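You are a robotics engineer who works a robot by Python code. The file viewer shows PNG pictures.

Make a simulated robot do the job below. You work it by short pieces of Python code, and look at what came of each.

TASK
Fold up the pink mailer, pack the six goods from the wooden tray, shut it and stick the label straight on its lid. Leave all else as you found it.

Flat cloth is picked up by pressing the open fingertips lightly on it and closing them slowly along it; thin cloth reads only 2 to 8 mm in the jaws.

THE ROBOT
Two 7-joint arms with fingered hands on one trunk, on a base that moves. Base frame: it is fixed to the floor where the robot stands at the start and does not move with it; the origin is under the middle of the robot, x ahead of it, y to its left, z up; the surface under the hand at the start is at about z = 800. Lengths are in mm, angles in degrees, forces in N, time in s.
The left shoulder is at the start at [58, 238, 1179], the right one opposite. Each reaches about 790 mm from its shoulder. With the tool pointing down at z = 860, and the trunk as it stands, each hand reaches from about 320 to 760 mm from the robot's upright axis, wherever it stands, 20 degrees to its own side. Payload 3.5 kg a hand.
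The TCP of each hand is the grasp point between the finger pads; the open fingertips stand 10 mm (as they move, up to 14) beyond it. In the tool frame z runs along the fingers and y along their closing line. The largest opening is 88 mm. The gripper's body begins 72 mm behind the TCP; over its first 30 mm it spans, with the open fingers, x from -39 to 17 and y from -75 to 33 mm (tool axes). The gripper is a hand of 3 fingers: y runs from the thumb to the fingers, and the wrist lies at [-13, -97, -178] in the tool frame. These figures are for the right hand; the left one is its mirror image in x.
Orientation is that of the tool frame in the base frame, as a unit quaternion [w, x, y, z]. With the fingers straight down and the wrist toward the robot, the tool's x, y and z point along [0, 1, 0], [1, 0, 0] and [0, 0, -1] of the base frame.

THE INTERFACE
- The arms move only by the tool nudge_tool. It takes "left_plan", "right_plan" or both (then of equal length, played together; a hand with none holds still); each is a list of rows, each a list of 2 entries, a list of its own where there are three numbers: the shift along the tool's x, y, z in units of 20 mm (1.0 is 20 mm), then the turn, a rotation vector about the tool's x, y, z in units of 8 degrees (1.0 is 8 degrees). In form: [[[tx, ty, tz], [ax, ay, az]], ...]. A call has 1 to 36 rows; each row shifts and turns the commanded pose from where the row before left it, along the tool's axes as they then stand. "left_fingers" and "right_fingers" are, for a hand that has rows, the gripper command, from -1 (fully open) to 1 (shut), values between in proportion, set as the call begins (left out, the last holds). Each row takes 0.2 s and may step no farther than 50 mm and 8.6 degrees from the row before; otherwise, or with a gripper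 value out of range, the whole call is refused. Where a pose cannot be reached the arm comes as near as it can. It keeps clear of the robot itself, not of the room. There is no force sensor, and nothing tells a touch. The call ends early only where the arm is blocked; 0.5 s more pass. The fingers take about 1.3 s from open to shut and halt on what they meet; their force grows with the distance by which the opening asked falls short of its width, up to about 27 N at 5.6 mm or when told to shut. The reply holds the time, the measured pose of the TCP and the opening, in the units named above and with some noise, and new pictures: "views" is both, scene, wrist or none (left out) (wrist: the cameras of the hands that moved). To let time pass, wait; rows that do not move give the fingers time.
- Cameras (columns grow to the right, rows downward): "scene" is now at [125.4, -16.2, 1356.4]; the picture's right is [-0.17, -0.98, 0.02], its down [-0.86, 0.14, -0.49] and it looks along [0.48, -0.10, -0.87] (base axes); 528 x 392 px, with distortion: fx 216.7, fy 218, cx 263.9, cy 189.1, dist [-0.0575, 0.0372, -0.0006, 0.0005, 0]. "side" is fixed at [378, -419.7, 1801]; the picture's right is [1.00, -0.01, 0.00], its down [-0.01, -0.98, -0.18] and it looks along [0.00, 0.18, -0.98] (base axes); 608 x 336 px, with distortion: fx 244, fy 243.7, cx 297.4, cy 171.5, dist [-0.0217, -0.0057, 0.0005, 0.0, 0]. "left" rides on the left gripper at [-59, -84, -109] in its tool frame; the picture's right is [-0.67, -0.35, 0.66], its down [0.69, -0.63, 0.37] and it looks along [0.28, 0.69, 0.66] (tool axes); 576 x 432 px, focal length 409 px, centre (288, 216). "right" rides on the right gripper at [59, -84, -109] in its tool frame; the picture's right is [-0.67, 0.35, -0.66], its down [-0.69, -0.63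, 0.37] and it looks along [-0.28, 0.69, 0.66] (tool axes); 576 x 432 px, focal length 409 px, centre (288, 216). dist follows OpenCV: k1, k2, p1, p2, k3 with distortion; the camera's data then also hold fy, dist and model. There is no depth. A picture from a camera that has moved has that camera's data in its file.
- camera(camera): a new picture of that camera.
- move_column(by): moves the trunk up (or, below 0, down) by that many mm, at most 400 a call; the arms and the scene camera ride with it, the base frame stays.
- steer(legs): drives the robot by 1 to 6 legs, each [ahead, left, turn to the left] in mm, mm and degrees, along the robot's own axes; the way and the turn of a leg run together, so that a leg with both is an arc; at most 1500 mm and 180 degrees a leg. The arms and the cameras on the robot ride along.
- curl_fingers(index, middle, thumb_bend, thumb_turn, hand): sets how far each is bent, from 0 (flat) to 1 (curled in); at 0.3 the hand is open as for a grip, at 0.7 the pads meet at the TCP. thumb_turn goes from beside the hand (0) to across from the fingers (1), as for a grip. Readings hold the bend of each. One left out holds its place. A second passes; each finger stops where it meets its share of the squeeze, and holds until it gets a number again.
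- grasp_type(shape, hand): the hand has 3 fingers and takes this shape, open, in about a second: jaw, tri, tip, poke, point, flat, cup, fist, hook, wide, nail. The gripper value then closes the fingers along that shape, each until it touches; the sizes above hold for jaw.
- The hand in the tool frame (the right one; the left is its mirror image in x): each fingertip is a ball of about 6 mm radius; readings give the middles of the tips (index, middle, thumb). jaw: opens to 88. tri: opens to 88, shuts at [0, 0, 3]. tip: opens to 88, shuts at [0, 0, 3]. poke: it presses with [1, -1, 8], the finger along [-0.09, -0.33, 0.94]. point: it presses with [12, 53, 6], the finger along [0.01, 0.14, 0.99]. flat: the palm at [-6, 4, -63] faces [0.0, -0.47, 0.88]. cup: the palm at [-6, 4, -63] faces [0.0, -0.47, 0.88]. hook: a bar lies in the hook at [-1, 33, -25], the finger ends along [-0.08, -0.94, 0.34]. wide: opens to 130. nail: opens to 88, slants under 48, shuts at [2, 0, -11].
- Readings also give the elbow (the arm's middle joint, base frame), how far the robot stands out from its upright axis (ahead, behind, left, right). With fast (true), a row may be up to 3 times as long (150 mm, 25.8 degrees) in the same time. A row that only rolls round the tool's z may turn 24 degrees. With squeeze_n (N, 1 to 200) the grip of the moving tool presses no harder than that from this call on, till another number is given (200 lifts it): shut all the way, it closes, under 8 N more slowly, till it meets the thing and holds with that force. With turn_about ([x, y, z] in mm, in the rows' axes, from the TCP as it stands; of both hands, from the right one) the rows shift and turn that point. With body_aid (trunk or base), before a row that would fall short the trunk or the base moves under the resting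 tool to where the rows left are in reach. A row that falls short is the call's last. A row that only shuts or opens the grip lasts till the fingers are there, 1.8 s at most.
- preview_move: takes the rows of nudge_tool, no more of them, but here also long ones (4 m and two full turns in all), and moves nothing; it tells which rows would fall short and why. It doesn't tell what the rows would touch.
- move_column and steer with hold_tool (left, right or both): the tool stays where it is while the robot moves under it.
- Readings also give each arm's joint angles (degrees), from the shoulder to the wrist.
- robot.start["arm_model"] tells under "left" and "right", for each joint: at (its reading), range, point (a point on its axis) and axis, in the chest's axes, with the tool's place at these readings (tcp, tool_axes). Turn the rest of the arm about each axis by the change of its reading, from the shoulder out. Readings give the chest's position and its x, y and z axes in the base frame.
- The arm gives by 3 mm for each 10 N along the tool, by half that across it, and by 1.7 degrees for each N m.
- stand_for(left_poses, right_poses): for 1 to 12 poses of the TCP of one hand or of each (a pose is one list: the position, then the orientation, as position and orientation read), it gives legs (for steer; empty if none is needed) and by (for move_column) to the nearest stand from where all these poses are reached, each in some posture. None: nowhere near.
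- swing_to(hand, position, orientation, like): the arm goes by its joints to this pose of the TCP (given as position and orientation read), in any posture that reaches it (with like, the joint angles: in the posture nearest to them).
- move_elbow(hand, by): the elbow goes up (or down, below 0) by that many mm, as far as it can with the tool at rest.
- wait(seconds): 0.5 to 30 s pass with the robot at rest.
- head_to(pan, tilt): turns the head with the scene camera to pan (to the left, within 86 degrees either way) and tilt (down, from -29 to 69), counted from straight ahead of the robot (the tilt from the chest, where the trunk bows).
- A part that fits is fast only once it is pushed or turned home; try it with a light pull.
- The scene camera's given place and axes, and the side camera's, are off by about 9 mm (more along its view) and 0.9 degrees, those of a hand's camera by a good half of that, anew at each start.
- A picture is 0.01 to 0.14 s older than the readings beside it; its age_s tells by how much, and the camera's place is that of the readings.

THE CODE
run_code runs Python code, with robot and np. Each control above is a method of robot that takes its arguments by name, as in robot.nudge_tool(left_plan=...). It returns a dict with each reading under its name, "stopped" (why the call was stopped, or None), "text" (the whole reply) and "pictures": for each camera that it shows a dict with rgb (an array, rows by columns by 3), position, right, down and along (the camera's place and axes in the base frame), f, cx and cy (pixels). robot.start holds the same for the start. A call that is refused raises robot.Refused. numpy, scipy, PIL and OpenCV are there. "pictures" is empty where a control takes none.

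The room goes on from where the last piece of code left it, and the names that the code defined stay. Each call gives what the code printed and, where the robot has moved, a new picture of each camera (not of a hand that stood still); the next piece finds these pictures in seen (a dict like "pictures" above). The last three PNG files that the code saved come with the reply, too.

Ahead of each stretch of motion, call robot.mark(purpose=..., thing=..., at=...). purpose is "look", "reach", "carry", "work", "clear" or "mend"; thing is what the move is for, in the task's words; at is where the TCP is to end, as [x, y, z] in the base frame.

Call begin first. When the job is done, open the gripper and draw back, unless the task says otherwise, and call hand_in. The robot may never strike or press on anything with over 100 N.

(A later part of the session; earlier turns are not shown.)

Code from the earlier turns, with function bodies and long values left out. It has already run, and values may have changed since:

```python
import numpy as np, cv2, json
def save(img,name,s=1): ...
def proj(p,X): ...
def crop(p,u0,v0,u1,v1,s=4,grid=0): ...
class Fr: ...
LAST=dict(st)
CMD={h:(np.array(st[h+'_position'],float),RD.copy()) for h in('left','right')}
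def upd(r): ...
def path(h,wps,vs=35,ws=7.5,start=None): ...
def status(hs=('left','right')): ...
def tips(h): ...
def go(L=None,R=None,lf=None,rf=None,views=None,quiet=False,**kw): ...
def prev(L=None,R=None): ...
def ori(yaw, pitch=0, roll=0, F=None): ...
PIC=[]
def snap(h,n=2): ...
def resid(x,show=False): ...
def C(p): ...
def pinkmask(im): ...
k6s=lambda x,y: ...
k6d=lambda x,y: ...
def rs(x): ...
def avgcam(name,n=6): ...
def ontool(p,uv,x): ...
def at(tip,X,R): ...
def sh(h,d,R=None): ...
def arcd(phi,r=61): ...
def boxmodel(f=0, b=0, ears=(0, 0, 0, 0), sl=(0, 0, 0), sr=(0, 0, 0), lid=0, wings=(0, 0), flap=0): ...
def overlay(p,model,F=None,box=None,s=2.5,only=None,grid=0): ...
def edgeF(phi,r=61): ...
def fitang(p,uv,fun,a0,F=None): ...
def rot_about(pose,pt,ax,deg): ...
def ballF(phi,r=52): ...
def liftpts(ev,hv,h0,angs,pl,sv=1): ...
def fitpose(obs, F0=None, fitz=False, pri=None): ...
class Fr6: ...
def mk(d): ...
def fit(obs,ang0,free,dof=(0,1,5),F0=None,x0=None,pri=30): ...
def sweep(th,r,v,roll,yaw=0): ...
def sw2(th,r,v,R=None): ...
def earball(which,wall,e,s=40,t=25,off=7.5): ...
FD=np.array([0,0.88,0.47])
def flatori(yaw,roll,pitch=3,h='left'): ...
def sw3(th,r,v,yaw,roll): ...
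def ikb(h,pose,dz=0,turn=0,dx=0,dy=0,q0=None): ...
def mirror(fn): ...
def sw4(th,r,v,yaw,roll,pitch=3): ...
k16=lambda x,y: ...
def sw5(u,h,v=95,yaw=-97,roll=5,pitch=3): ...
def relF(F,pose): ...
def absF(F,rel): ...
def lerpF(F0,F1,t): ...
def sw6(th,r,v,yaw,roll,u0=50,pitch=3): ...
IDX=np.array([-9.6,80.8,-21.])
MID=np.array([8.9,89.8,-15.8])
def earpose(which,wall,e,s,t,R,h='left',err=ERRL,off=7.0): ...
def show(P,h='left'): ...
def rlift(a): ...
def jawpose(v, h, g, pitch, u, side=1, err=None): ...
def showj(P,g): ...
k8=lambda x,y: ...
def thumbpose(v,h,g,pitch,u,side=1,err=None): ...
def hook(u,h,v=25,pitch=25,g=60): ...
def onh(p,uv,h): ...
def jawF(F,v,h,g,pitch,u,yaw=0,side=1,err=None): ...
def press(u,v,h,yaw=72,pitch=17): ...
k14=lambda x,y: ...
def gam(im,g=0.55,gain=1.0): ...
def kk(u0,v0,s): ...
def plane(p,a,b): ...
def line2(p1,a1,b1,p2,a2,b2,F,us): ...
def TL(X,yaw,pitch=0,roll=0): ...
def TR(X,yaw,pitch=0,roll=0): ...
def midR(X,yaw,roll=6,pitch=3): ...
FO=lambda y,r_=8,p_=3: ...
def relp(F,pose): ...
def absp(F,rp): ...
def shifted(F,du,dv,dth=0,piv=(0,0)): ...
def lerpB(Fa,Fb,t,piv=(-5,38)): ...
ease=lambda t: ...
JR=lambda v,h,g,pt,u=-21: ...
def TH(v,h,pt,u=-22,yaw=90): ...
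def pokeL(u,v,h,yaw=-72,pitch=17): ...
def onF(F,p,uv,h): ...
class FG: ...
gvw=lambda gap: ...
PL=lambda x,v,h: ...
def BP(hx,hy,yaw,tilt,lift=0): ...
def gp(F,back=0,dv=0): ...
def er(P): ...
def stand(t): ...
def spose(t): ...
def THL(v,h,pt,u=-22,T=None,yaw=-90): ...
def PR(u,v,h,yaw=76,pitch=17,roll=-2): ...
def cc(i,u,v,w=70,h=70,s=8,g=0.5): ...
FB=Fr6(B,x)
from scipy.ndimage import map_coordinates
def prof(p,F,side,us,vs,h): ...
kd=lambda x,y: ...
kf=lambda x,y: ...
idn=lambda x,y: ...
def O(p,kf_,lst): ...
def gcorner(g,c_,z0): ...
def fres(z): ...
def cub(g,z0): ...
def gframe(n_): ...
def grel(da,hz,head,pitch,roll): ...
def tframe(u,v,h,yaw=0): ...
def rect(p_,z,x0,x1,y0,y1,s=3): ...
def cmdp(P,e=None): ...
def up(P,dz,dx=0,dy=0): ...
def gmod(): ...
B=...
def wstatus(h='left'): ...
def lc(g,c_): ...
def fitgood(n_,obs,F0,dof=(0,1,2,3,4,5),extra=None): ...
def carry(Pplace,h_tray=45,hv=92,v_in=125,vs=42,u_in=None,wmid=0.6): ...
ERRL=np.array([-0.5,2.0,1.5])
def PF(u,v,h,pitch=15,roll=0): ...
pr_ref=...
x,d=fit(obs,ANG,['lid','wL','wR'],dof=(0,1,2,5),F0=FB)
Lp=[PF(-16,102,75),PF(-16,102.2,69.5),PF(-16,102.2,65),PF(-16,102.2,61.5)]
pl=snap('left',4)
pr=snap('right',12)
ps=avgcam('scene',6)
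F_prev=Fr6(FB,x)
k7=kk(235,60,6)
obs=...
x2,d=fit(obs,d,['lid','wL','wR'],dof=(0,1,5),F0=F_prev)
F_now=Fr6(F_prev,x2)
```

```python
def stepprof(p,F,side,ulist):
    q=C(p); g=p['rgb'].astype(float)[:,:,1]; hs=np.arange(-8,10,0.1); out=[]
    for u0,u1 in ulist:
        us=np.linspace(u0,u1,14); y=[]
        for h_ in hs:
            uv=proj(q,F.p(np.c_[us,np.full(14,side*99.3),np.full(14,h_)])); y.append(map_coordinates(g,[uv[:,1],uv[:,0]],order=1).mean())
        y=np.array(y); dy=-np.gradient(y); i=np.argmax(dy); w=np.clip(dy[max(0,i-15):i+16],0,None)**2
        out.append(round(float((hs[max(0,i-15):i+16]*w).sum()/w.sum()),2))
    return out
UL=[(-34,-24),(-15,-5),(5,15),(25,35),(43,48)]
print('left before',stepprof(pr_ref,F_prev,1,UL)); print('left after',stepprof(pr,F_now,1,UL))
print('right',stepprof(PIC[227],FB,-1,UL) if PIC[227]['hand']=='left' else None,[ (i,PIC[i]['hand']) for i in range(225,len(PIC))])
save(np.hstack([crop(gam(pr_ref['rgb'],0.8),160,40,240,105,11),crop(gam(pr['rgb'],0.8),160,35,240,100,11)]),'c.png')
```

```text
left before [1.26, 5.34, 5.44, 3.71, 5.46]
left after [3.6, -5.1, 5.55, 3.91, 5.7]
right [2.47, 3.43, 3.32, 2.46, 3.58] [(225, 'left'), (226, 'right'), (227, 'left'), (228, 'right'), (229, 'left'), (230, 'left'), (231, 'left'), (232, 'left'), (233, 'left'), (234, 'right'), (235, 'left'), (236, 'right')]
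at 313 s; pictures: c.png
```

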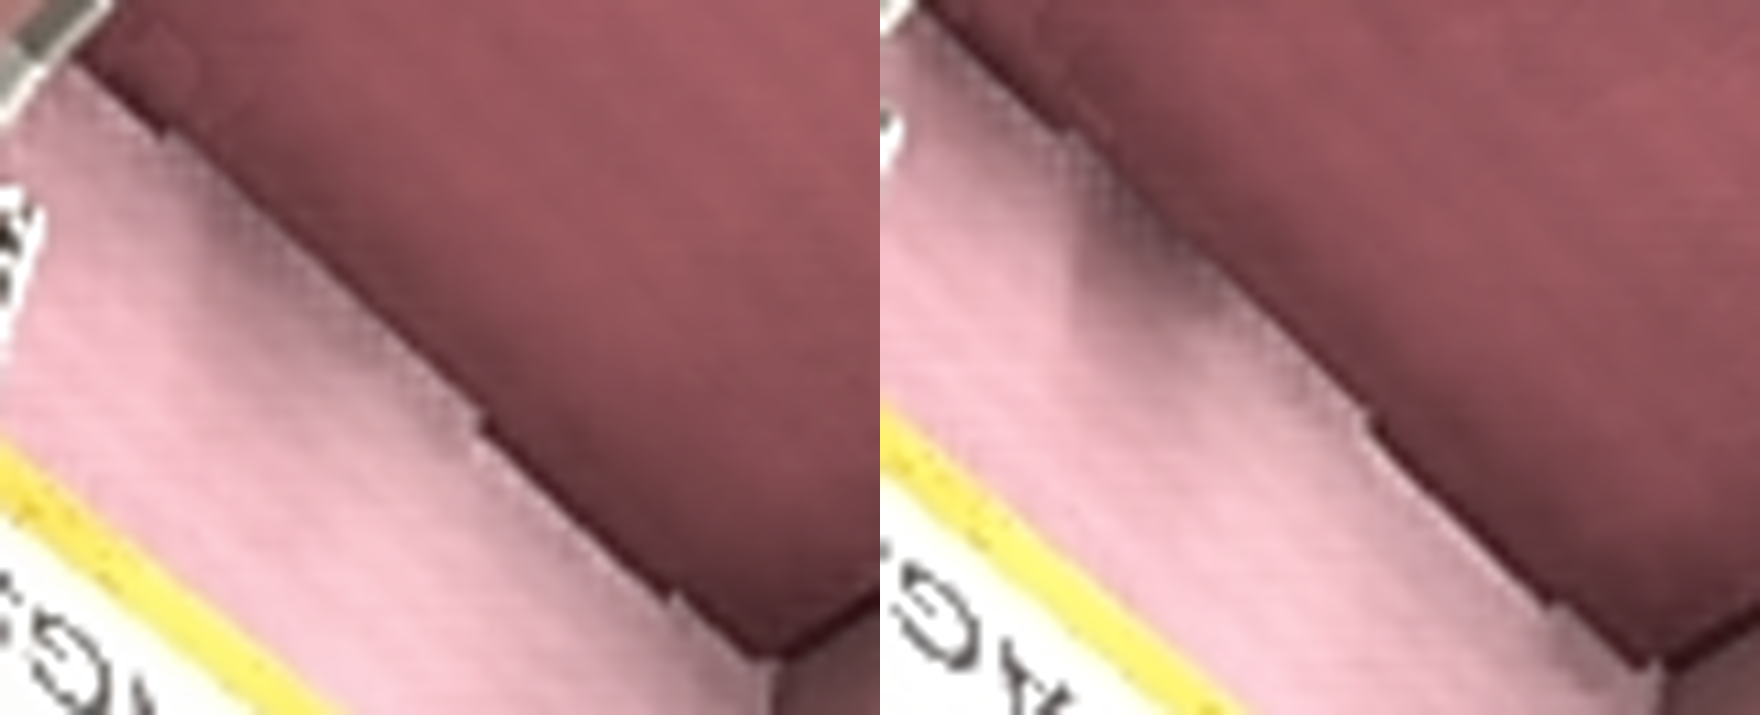

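```python
c=F_now.p((0,0,0)); B=Fr(c[0],c[1],-14.9-1.1-2.2); ANG=d; m=mk(ANG); print(c)
P0=CMD['left']
Lp=path('left',[(P0[0]+B.R@np.array([0,-1.5,8]),P0[1],8),(P0[0]+B.R@np.array([3,0,22]),P0[1],14)])
robot.mark(purpose="mend",thing="top of the left side wall of the pink mailer",at=[float(x) for x in Lp[-1][0]])
r=go(Lp,None,quiet=True)
upd(robot.grasp_type(shape='flat',hand='left')); status(['left'])
pl=snap('left',3); save(overlay(pl,m,B,None,2,only=['floor','front','stripL','outerL']),'a.png')
NF=np.array([0,-0.47,0.883]); CP=MID-45*FD+6.5*NF; CP[0]=1
def FP(h,u=-8,v=101.5,pitch=11): return at(CP,np.array([u,v,h])-ERRL,ori(-90,pitch))
P=FP(63.5); print(B.inv(P[0]).round(0),B.inv(np.array(LAST['left_fingertips'])@P[1].T+P[0]).round(0))
```

```text
[411.68673223 -38.57508812 798.5192572 ]
left B [-23.5 129.2  76.8] err [-2.5  0.9  1.5] aerr [-0.1  0.1  0.2] gap 80.6 bend [0.02, 0.02, 0.34, 0.16] q [31.4, 34.8, -2.0, 103.9, 129.1, -117.9, -16.2] elb [248.9, 346.5, 900.7]
   tips(B) [[-28.8, 58.2, 115.9], [-9.5, 49.4, 113.1], [-61.1, 94.2, 124.4]] tool [[-9.7, 78.3, -19.4], [9.1, 87.2, -14.1], [-39.7, 43.9, -37.4]]
[ -9. 140.  22.] [[-18.  67.  56.]
 [  1.  57.  53.]
 [-48. 104.  67.]]
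at 315 s; pictures: scene, left, side, a.png
```

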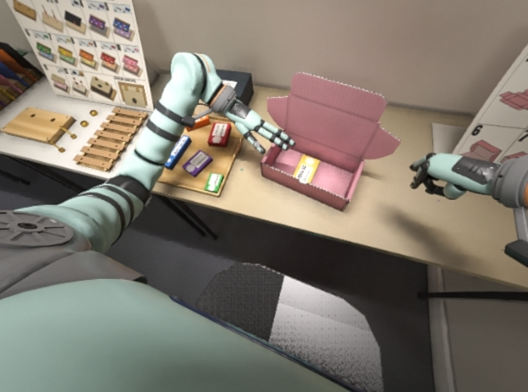

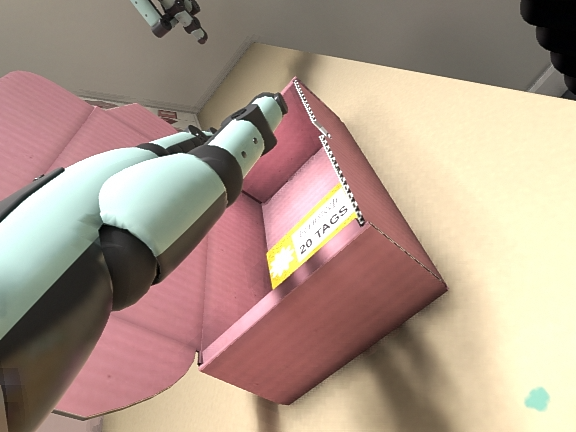

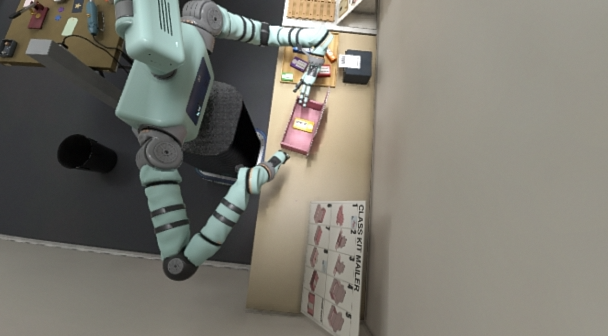

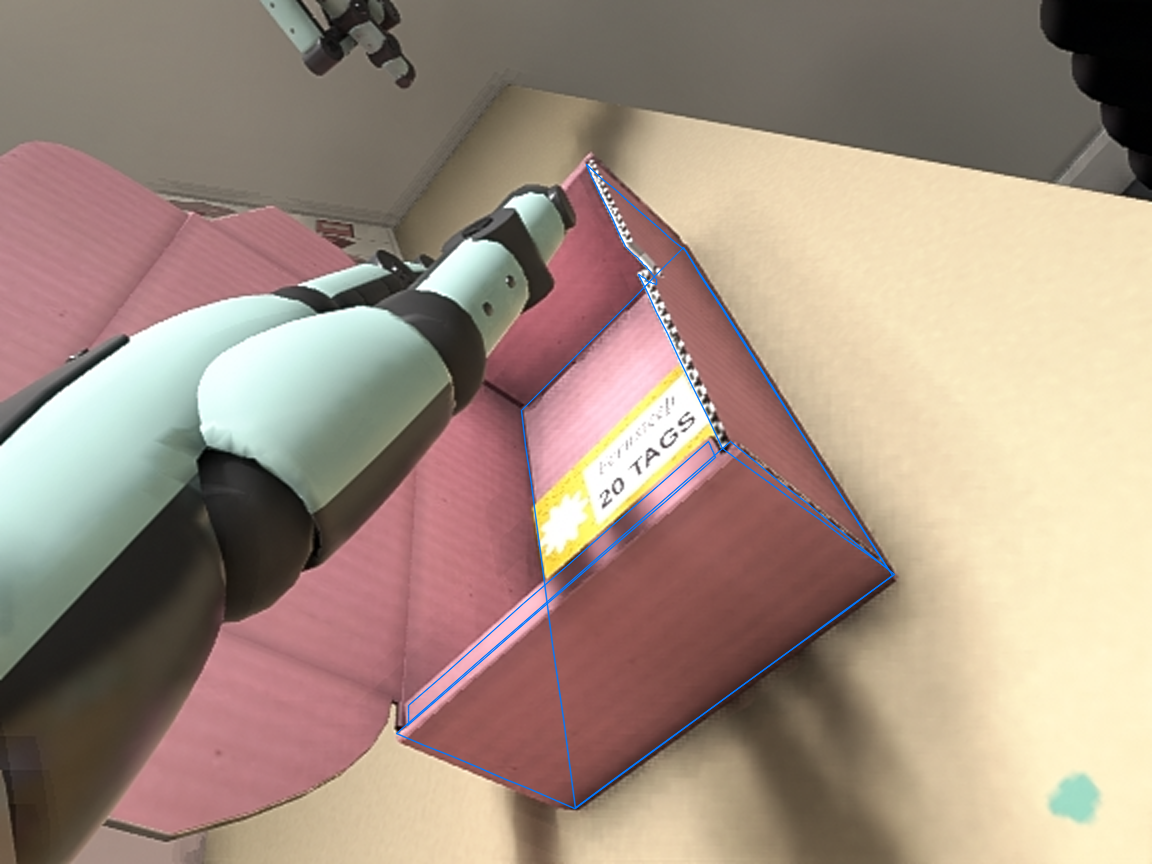

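```python
CP=MID-30*FD+6.5*NF; CP[0]=1
Lp=path('left',[FP(84,-10,101.5,12)+(18,),FP(69,-10)+(12,),FP(63,-10)+(6,),FP(53,-10)+(3.5,)])
print(B.inv(np.array(LAST['left_fingertips'])@Lp[-1][1].T+Lp[-1][0]).round(0)); r=prev(Lp)
if 'every row' in r['text']:
    robot.mark(purpose="work",thing="top of the left side wall of the pink mailer (press the tabs home)",at=[float(x) for x in Lp[-1][0]])
    r=go(Lp,None)
    pl=snap('left',4); pr=snap('right',12)
    print('left',stepprof(pr,F_now,1,UL))
    save(np.hstack([crop(gam(p_['rgb'],0.7),150,0,280,105,7) for p_ in(PIC[236],pr)]),'c.png'); save(gam(pl['rgb'],0.8),'a.png',2)
```

```text
[[-20.  81.  50.]
 [ -1.  71.  47.]
 [-50. 118.  61.]]
every row is in reach
left fingertips at the last pose, as now bent (base frame): [[417.0, 46.0, 851.0], [432.0, 32.0, 848.0], [400.0, 91.0, 862.0]]
t 316.9
left B [-11.5 156.4  19.6] err [-1.   2.3  3.3] aerr [-0.4  0.3  0.3] gap 80.6 bend [0.01, 0.0, 0.7, 0.0] q [31.1, 32.6, -2.6, 93.5, 125.9, -122.5, -26.5] elb [244.0, 341.1, 893.8]
   tips(B) [[-21.1, 81.5, 56.3], [-1.0, 72.4, 53.8], [-45.8, 116.4, 66.6]] tool [[-10.1, 80.6, -21.1], [10.0, 89.2, -16.9], [-34.7, 48.3, -38.0]]
left [3.72, 5.31, 5.57, 3.87, 5.62]
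at 317 s; pictures: scene, left, side, c.png, a.png
```

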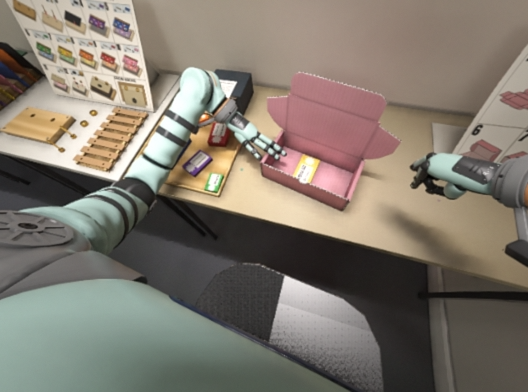

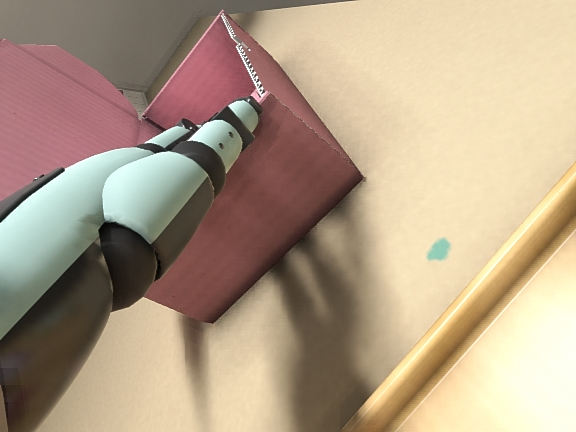

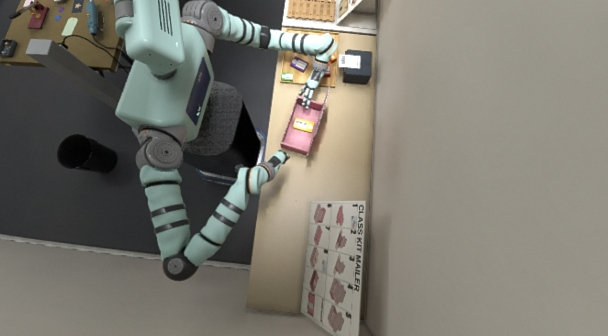

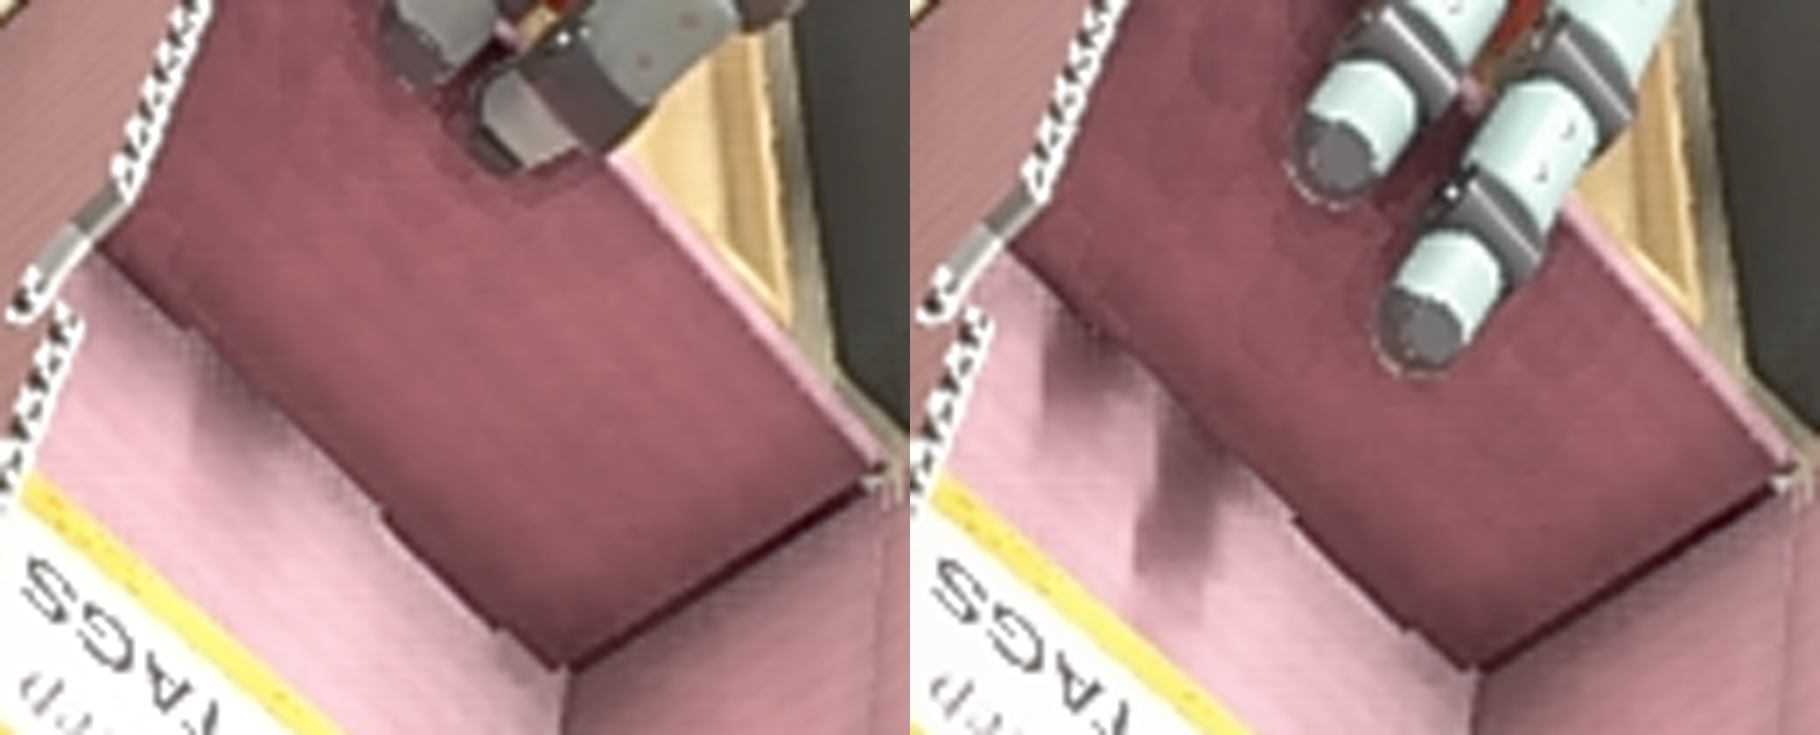

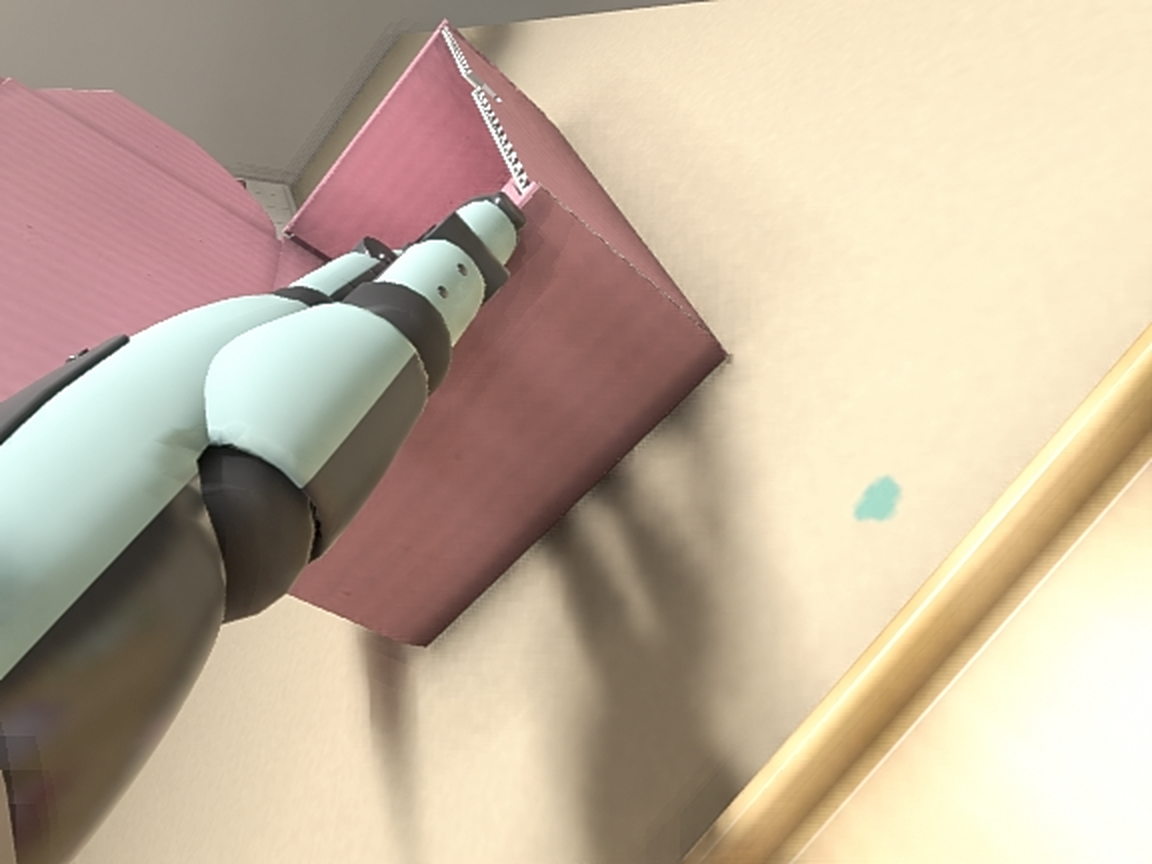

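```python
Lp=[FP(50,-10,102.5),FP(47.5,-10,103.3),FP(45,-10,104)]
r=go(Lp,None)
pl=snap('left',4); pr=snap('right',12)
print('left',stepprof(pr,F_now,1,UL))
save(np.hstack([crop(gam(p_['rgb'],0.7),150,0,280,105,7) for p_ in(PIC[236],pr)]),'c.png')
```

```text
t 318.0
left B [-11.8 156.8  14.1] err [-1.3  0.2  5.8] aerr [-1.5  0.4  0.3] gap 0.0 bend [0.0, 0.0, 0.7, 0.0] q [30.7, 32.2, -2.1, 92.1, 126.2, -122.3, -28.1] elb [243.0, 339.4, 893.4]
   tips(B) [[-20.9, 79.1, 59.6], [-1.7, 72.6, 51.1], [-45.9, 117.7, 61.9]] tool [[-9.9, 85.7, -27.5], [9.3, 90.3, -17.9], [-34.7, 48.3, -38.0]]
left [3.0, 4.68, 4.77, 3.19, 4.86]
at 318 s; pictures: scene, left, side, c.png
```

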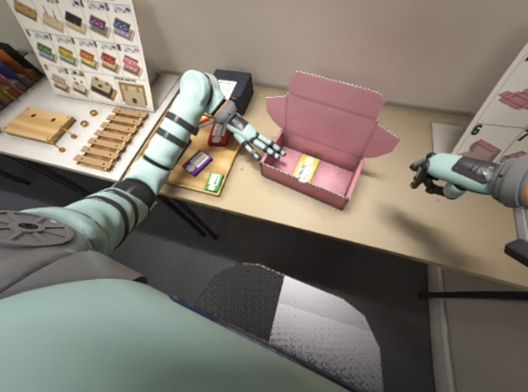

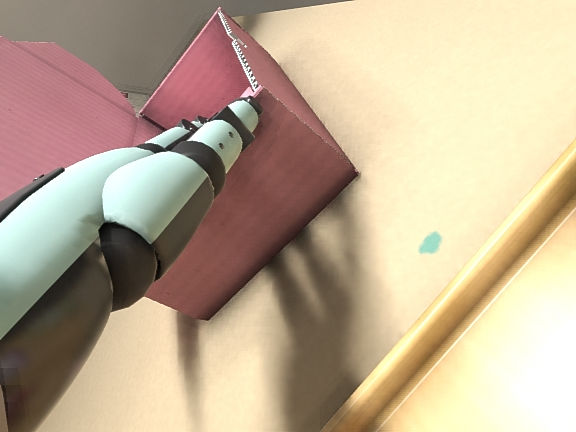

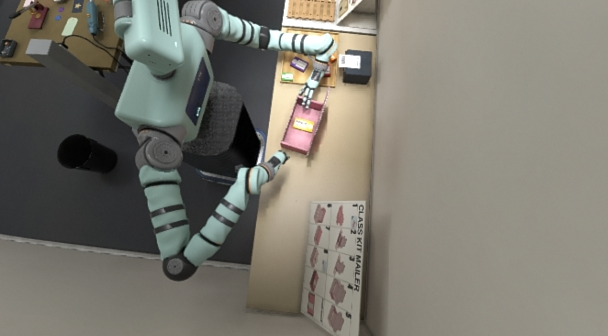

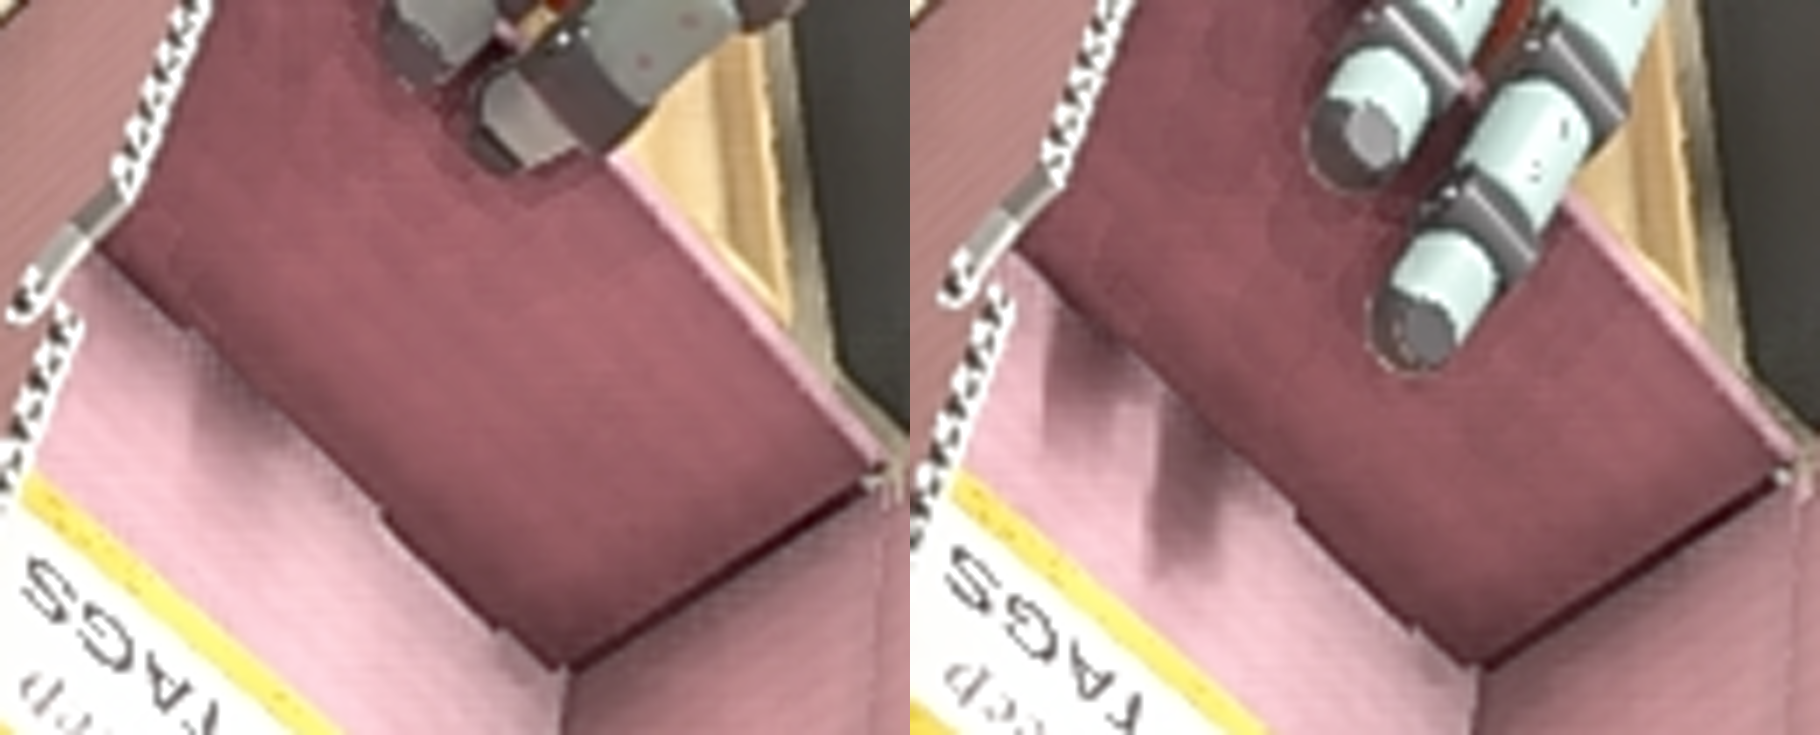

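```python
PKL=np.array([-2.0,0.0,2.5])
def PLp(u,v,h,yaw=-12,pitch=19,roll=0): return at(PKL,np.array([u,v,h])-ERRL,ori(yaw,pitch,roll))
P0=CMD['left']
Lp=path('left',[up(P0,12)+(12,),up(P0,40)+(28,),(B.p((-18,130,92)),ori(-58,16),25),PLp(-12,104,100)+(20,)],ws=8.3)
Lq=path('left',[PLp(-10,101,82)+(12,)],start=Lp[-1])
ERRR=np.array([0,2.0,0.5])
Rq=path('right',[PR(-22,-135,108,60,15,-4)+(24,),PR(-15,-105.5,82,58,18,-2)+(18,)])
r=prev(Lp+Lq+[PLp(-10,101,60)],Rq+[PR(-15,-105,66,58,18,-2)])
if 'every row' in r['text']:
    robot.mark(purpose="mend",thing="top of the left side wall of the pink mailer",at=[float(x) for x in Lq[-1][0]])
    r=go(Lp,Rq,quiet=True)
    upd(robot.grasp_type(shape='poke',hand='left'))
    r=go(Lq,None); status(['right'])
    pl=snap('left',10); pr=snap('right',10); ps=avgcam('scene',6)
    on=['floor','front','stripL','outerL','stripR','outerR','innerL']
    save(np.hstack([overlay(pl,m,B,None,1.6,only=on),overlay(pr,m,B,None,1.6,only=on)]),'a.png'); save(overlay(ps,m,B,(235,60,420,220),5),'b.png')
```

```text
every row is in reach
left fingertips at the last pose, as now bent (base frame): [[491.0, 18.0, 916.0], [507.0, 31.0, 908.0], [445.0, 17.0, 915.0]]
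right fingertips at the last pose, as now bent (base frame): [[363.0, -134.0, 866.0], [357.0, -151.0, 906.0], [350.0, -140.0, 900.0]]
t 323.0
left B [-12.9 102.5  83.2] err [-3.1  1.3  0.3] aerr [-0.   0.3  0.5] gap 0.0 bend [0.71, 0.93, 1.0, 1.0] q [14.2, 12.8, -8.1, 138.0, 43.4, -99.8, 36.7] elb [135.3, 272.8, 831.5]
   tips(B) [[-13.3, 100.5, 79.7], [-27.4, 112.6, 120.3], [-26.4, 100.5, 115.6]] tool [[-2.0, -1.1, 3.3], [7.0, -3.4, -40.3], [-4.6, -1.7, -34.8]]
right B [ -16.7 -110.4   84.6] err [-1.7 -0.1  0.7] aerr [-0.4  0.   0.3] gap 0.1 bend [0.71, 0.93, 1.0, 1.0] q [48.6, 57.2, -52.4, 134.0, 50.7, -59.1, 51.1] elb [114.3, -489.2, 1000.7]
   tips(B) [[-18.8, -108.7, 82.5], [-19.4, -127.0, 122.4], [-28.7, -119.2, 117.0]] tool [[2.7, -0.3, 2.0], [-7.9, -3.4, -40.5], [4.3, -3.3, -35.2]]
at 323 s; pictures: scene, right, left, side, a.png, b.png
```

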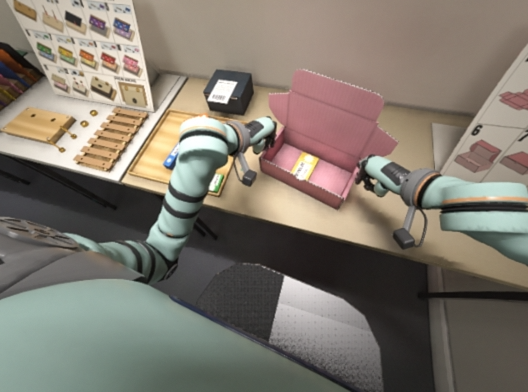

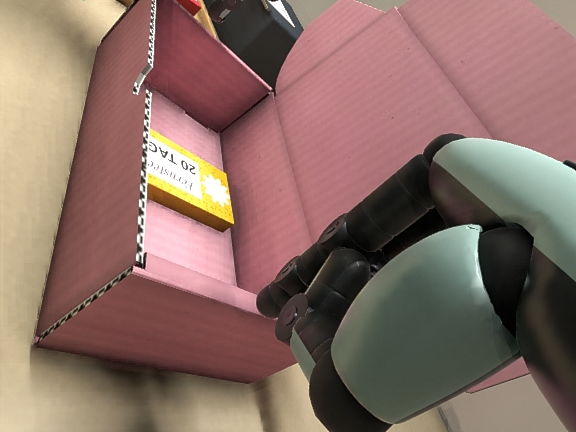

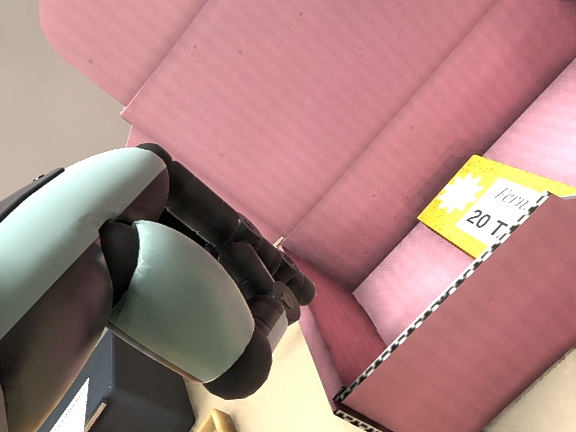

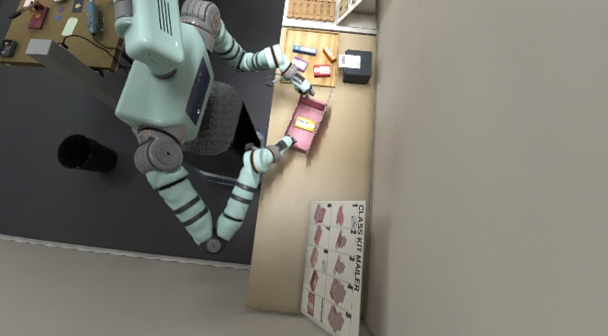

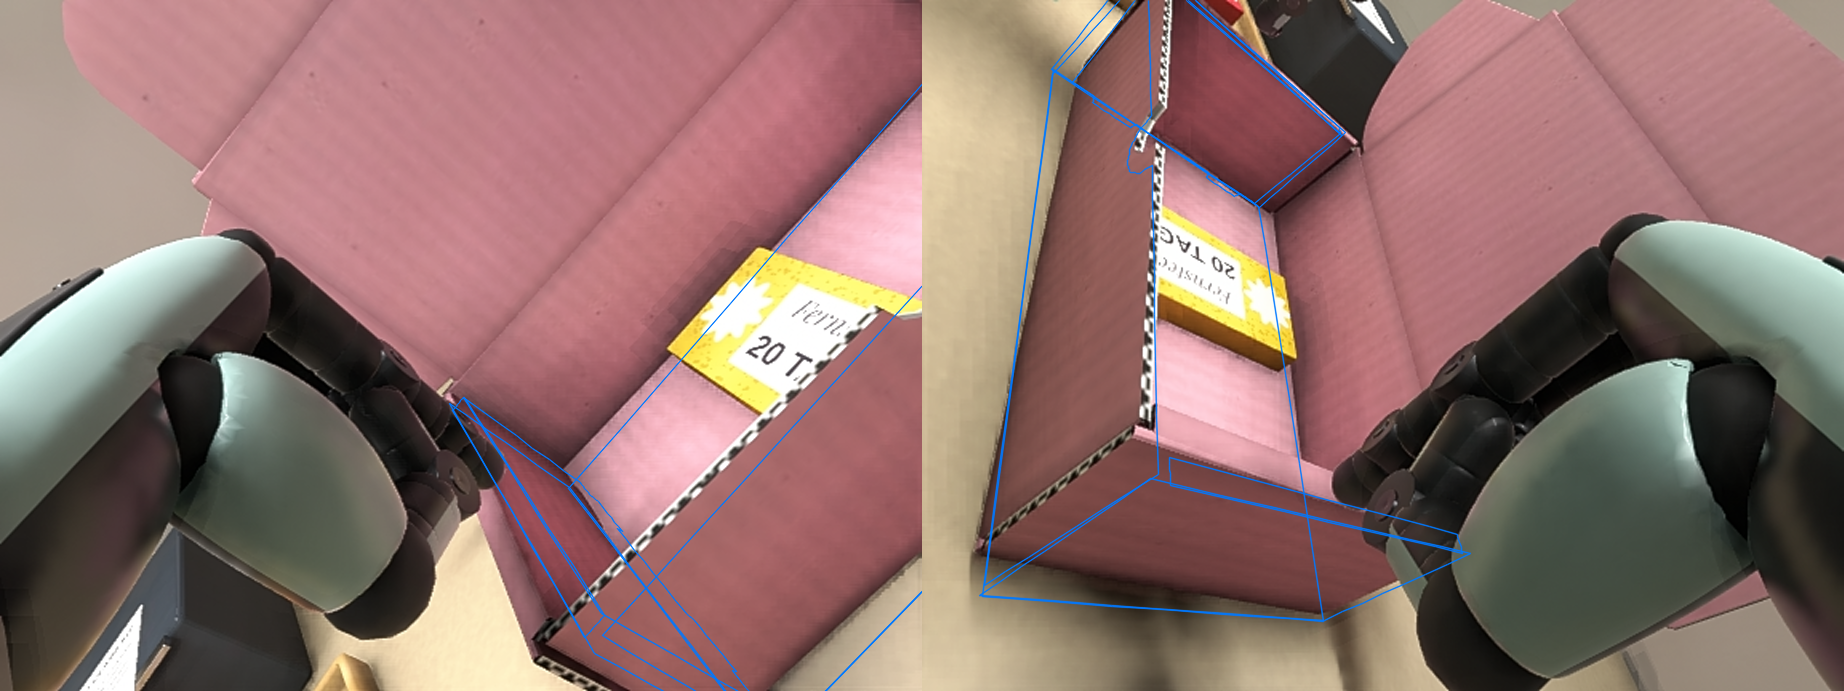

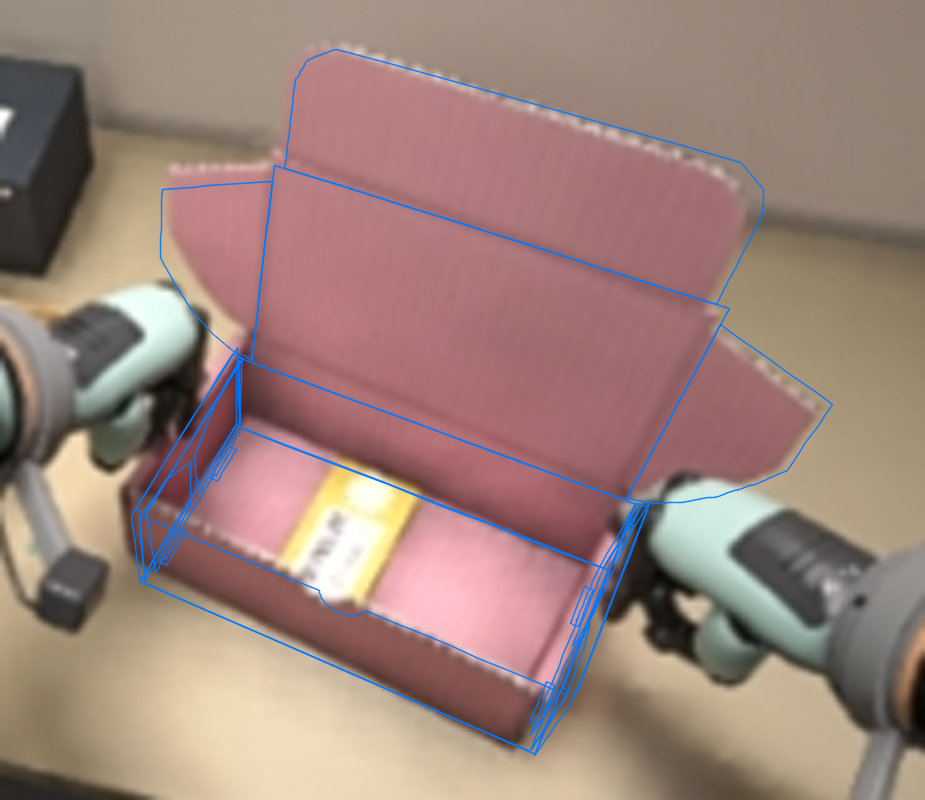

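```python
k8=kk(235,60,5)
obs=[(pr,(34,345),'floor',2),(pr,(132,267),'outerR',2),(pr,(250,383),'floor',1),(pr,(274,92),'outerL',1),(pr,(97,48),'floor',3),(pr,(398,8),'lid',1),
(pl,(334,410),'outerL',2),(pl,(122,113),'lid',1),(pl,(549,192),'front',2),
(ps,k8(133,556),'floor',3),(ps,k8(516,751),'floor',2),(ps,k8(122,490),'outerL',2),(ps,k8(277,150),'lid',1),(ps,k8(712,311),'lid',2),(ps,k8(168,168),'wL',6),(ps,k8(816,411),'wR',6)]
x2,d=fit(obs,ANG,['lid','wL','wR','f'],dof=(0,1,2,5),F0=B); F_now=Fr6(B,x2); c=F_now.p((0,0,0)); B=Fr(c[0],c[1],B.th+x2[5]); ANG=d; m=mk(ANG); print(c,B.th)
status()
save(np.hstack([overlay(pl,m,F_now,(250,200,450,432),4,only=on,grid=20),overlay(pr,m,F_now,(100,200,300,432),4,only=on,grid=20)]),'a.png')
save(np.hstack([crop(gam(pl['rgb'],0.7),280,250,400,432,5,20),crop(gam(pr['rgb'],0.7),140,20,300,202,5,20)]),'b.png')
```

```text
pose [ 4.7  7.4 -0.8  0.   0.  -3.6] {'lid': -10.8, 'wL': 3.8, 'wR': -0.1, 'f': 91.4} res [1.1 1.4 2.1 1.8 1.  2.7 2.  1.  1.4 0.3 1.8 0.2 0.7 1.4 0.3 0.7]
[418.4634161  -32.98790357 799.22264601] -21.8153776402501
left B [-23.6  93.7  83.2] err [-3.1  1.1  0.3] aerr [-0.1  0.3  0.5] gap 0.0 bend [0.71, 0.93, 1.0, 1.0] q [14.2, 12.8, -8.1, 138.0, 43.4, -99.8, 36.7] elb [135.3, 272.8, 831.5]
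   tips(B) [[-23.8, 91.7, 79.7], [-38.6, 102.9, 120.3], [-36.9, 91.0, 115.6]] tool [[-2.0, -1.1, 3.3], [7.0, -3.4, -40.3], [-4.6, -1.7, -34.8]]
right B [ -14.  -118.9   84.6] err [-1.7 -0.2  0.7] aerr [-0.4 -0.   0.3] gap 0.1 bend [0.71, 0.93, 1.0, 1.0] q [48.6, 57.2, -52.4, 134.0, 50.7, -59.1, 51.1] elb [114.3, -489.2, 1000.7]
   tips(B) [[-16.1, -117.4, 82.5], [-15.6, -135.6, 122.4], [-25.4, -128.5, 117.0]] tool [[2.7, -0.3, 2.0], [-7.9, -3.4, -40.5], [4.3, -3.3, -35.2]]
at 323 s; pictures: a.png, b.png
```

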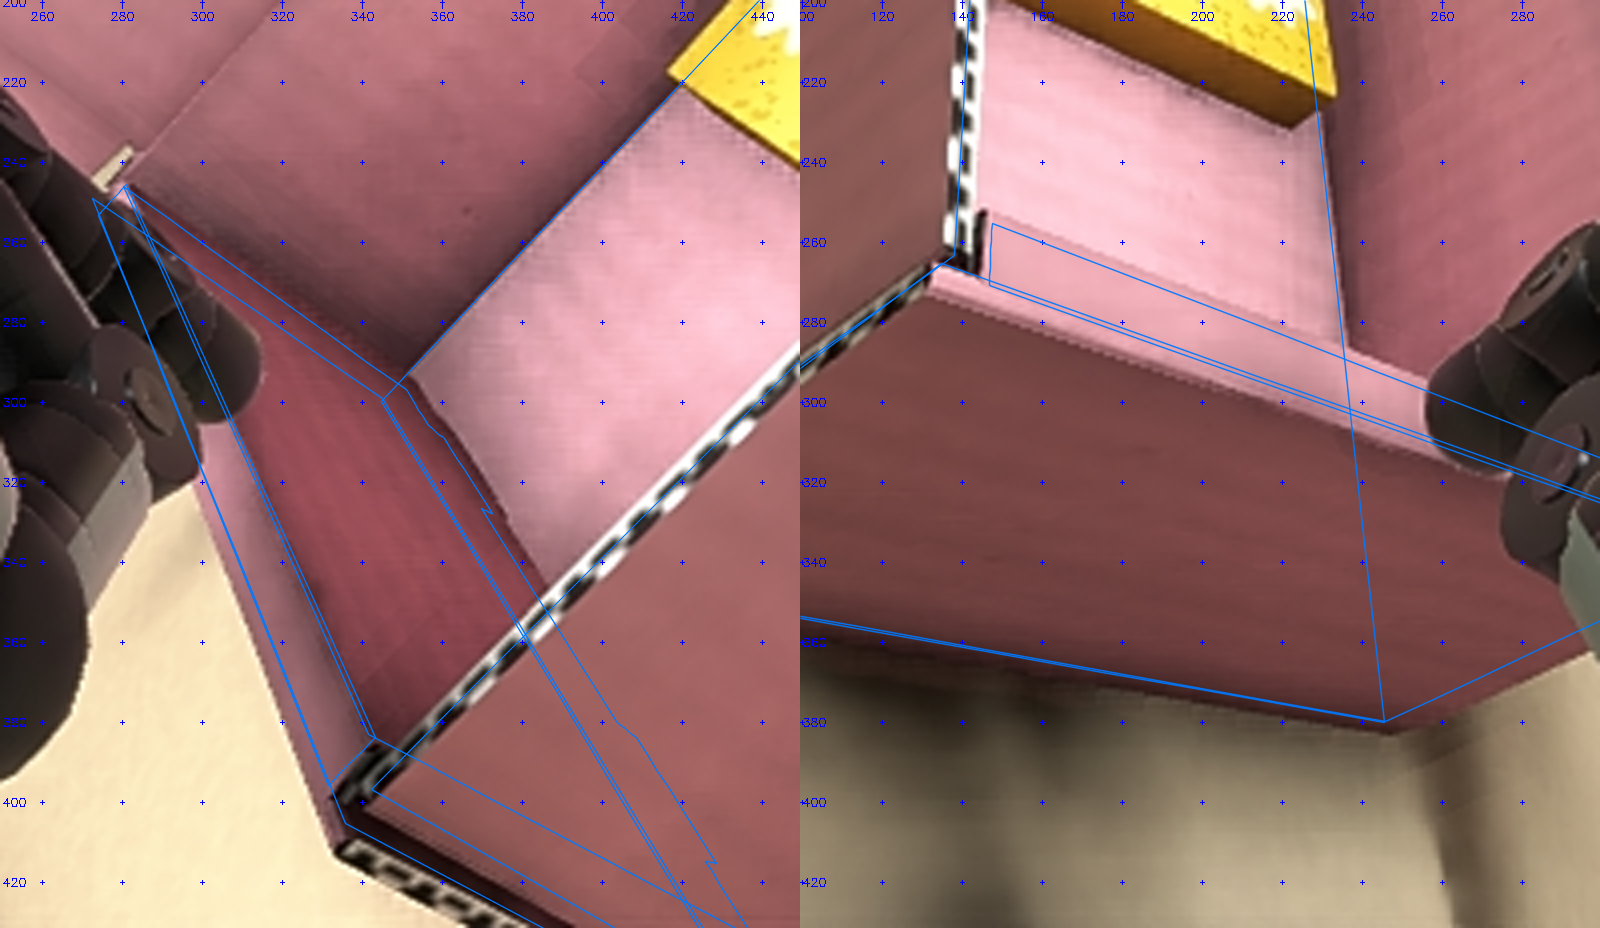

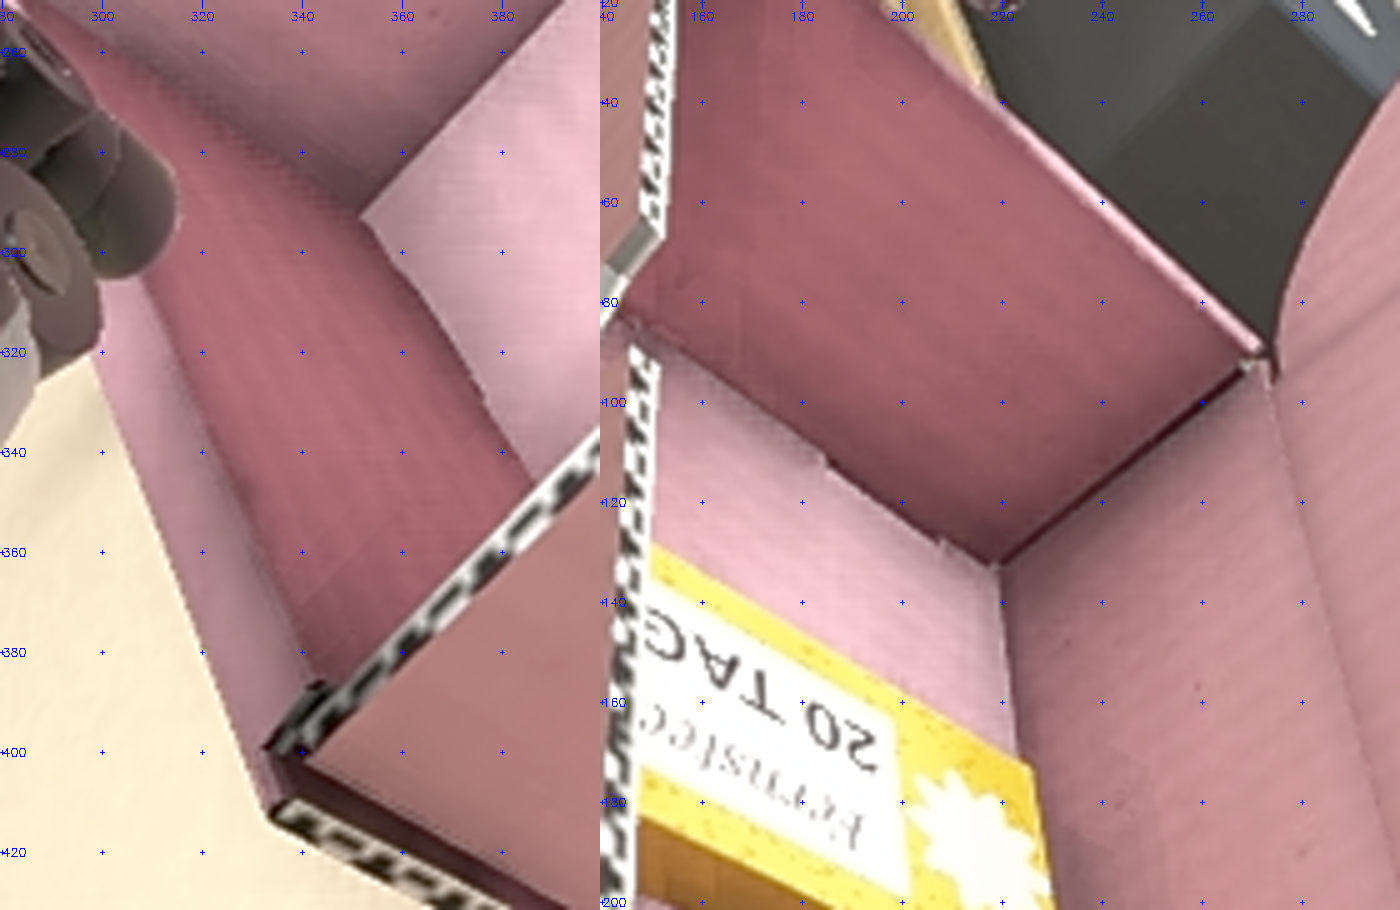

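```python
UL2=[(5,14),(24,34),(43,48)]
print('gap R cam',stepprof(pr,F_now,1,UL2),'L cam',stepprof(pl,F_now,1,UL2))
for h_ in(62.5,64): print(h_,'L',[onh(pl,uv,h_).round(1).tolist() for uv in((309,308),(343,384),(297,320),(333,411))],'R',[onh(pr,uv,h_).round(1).tolist() for uv in((147,252),(257,295),(132,272),(260,316))])
print(B.inv(C(pl)['position']).round(0),B.inv(C(pr)['position']).round(0))
```

```text
gap R cam [3.81, 2.28, 4.09] L cam [5.48, 2.87, 5.1]
62.5 L [[-8.3, 101.4, 62.5], [-52.4, 101.5, 62.5], [-7.8, 109.3, 62.5], [-57.5, 109.0, 62.5]] R [[-52.6, -100.0, 62.5], [0.6, -100.0, 62.5], [-57.5, -109.4, 62.5], [0.5, -109.5, 62.5]]
64 L [[-10.4, 100.6, 64.0], [-53.8, 100.7, 64.0], [-9.9, 108.4, 64.0], [-58.9, 108.1, 64.0]] R [[-53.6, -101.3, 64.0], [-1.3, -101.3, 64.0], [-58.5, -110.6, 64.0], [-1.3, -110.6, 64.0]]
[-151.   49.  165.] [-119. -181.  159.]
at 323 s; pictures: none, as the robot has not moved
```

```python
def tipmove(h,X,i=0): return (CMD[h][0]+B.R@(np.array(X,float)-tips(h)[i]),CMD[h][1])
Lp=path('left',[tipmove('left',(-18,103.0,74.5))+(7,)]); Rp=path('right',[tipmove('right',(-15,-105.5,74))+(7,)])
r=go(Lp,Rp)
pl=snap('left',4); pr=snap('right',4)
print('L',[onh(pl,uv,63).round(1).tolist() for uv in((309,308),)])
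save(np.hstack([overlay(pl,m,F_now,(250,200,450,432),4,only=on,grid=20),overlay(pr,m,F_now,(100,200,300,432),4,only=on,grid=20)]),'a.png')
```

```text
t 324.0
left B [-17.4 106.2  79. ] err [-2.8  2.4  1.4] aerr [-0.1  0.4  0.4] gap 0.0 bend [0.71, 0.93, 1.0, 1.0] q [14.1, 14.2, -6.5, 136.3, 44.6, -97.3, 34.9] elb [138.8, 280.3, 828.1]
   tips(B) [[-17.7, 104.2, 75.5], [-32.3, 115.5, 116.1], [-30.6, 103.6, 111.4]] tool [[-2.0, -1.1, 3.3], [7.0, -3.4, -40.3], [-4.6, -1.7, -34.8]]
right B [ -12.2 -102.8   75.9] err [-1.1  4.   0.5] aerr [-0.4 -0.   0.3] gap 0.1 bend [0.71, 0.93, 1.0, 1.0] q [49.1, 53.6, -53.6, 131.7, 49.2, -60.3, 51.4] elb [125.7, -475.0, 989.8]
   tips(B) [[-14.4, -101.3, 73.8], [-13.8, -119.5, 113.7], [-23.6, -112.4, 108.3]] tool [[2.7, -0.3, 2.0], [-7.9, -3.4, -40.5], [4.3, -3.3, -35.2]]
L [[-10.7, 109.2, 63.0]]
at 324 s; pictures: scene, right, left, side, a.png
```

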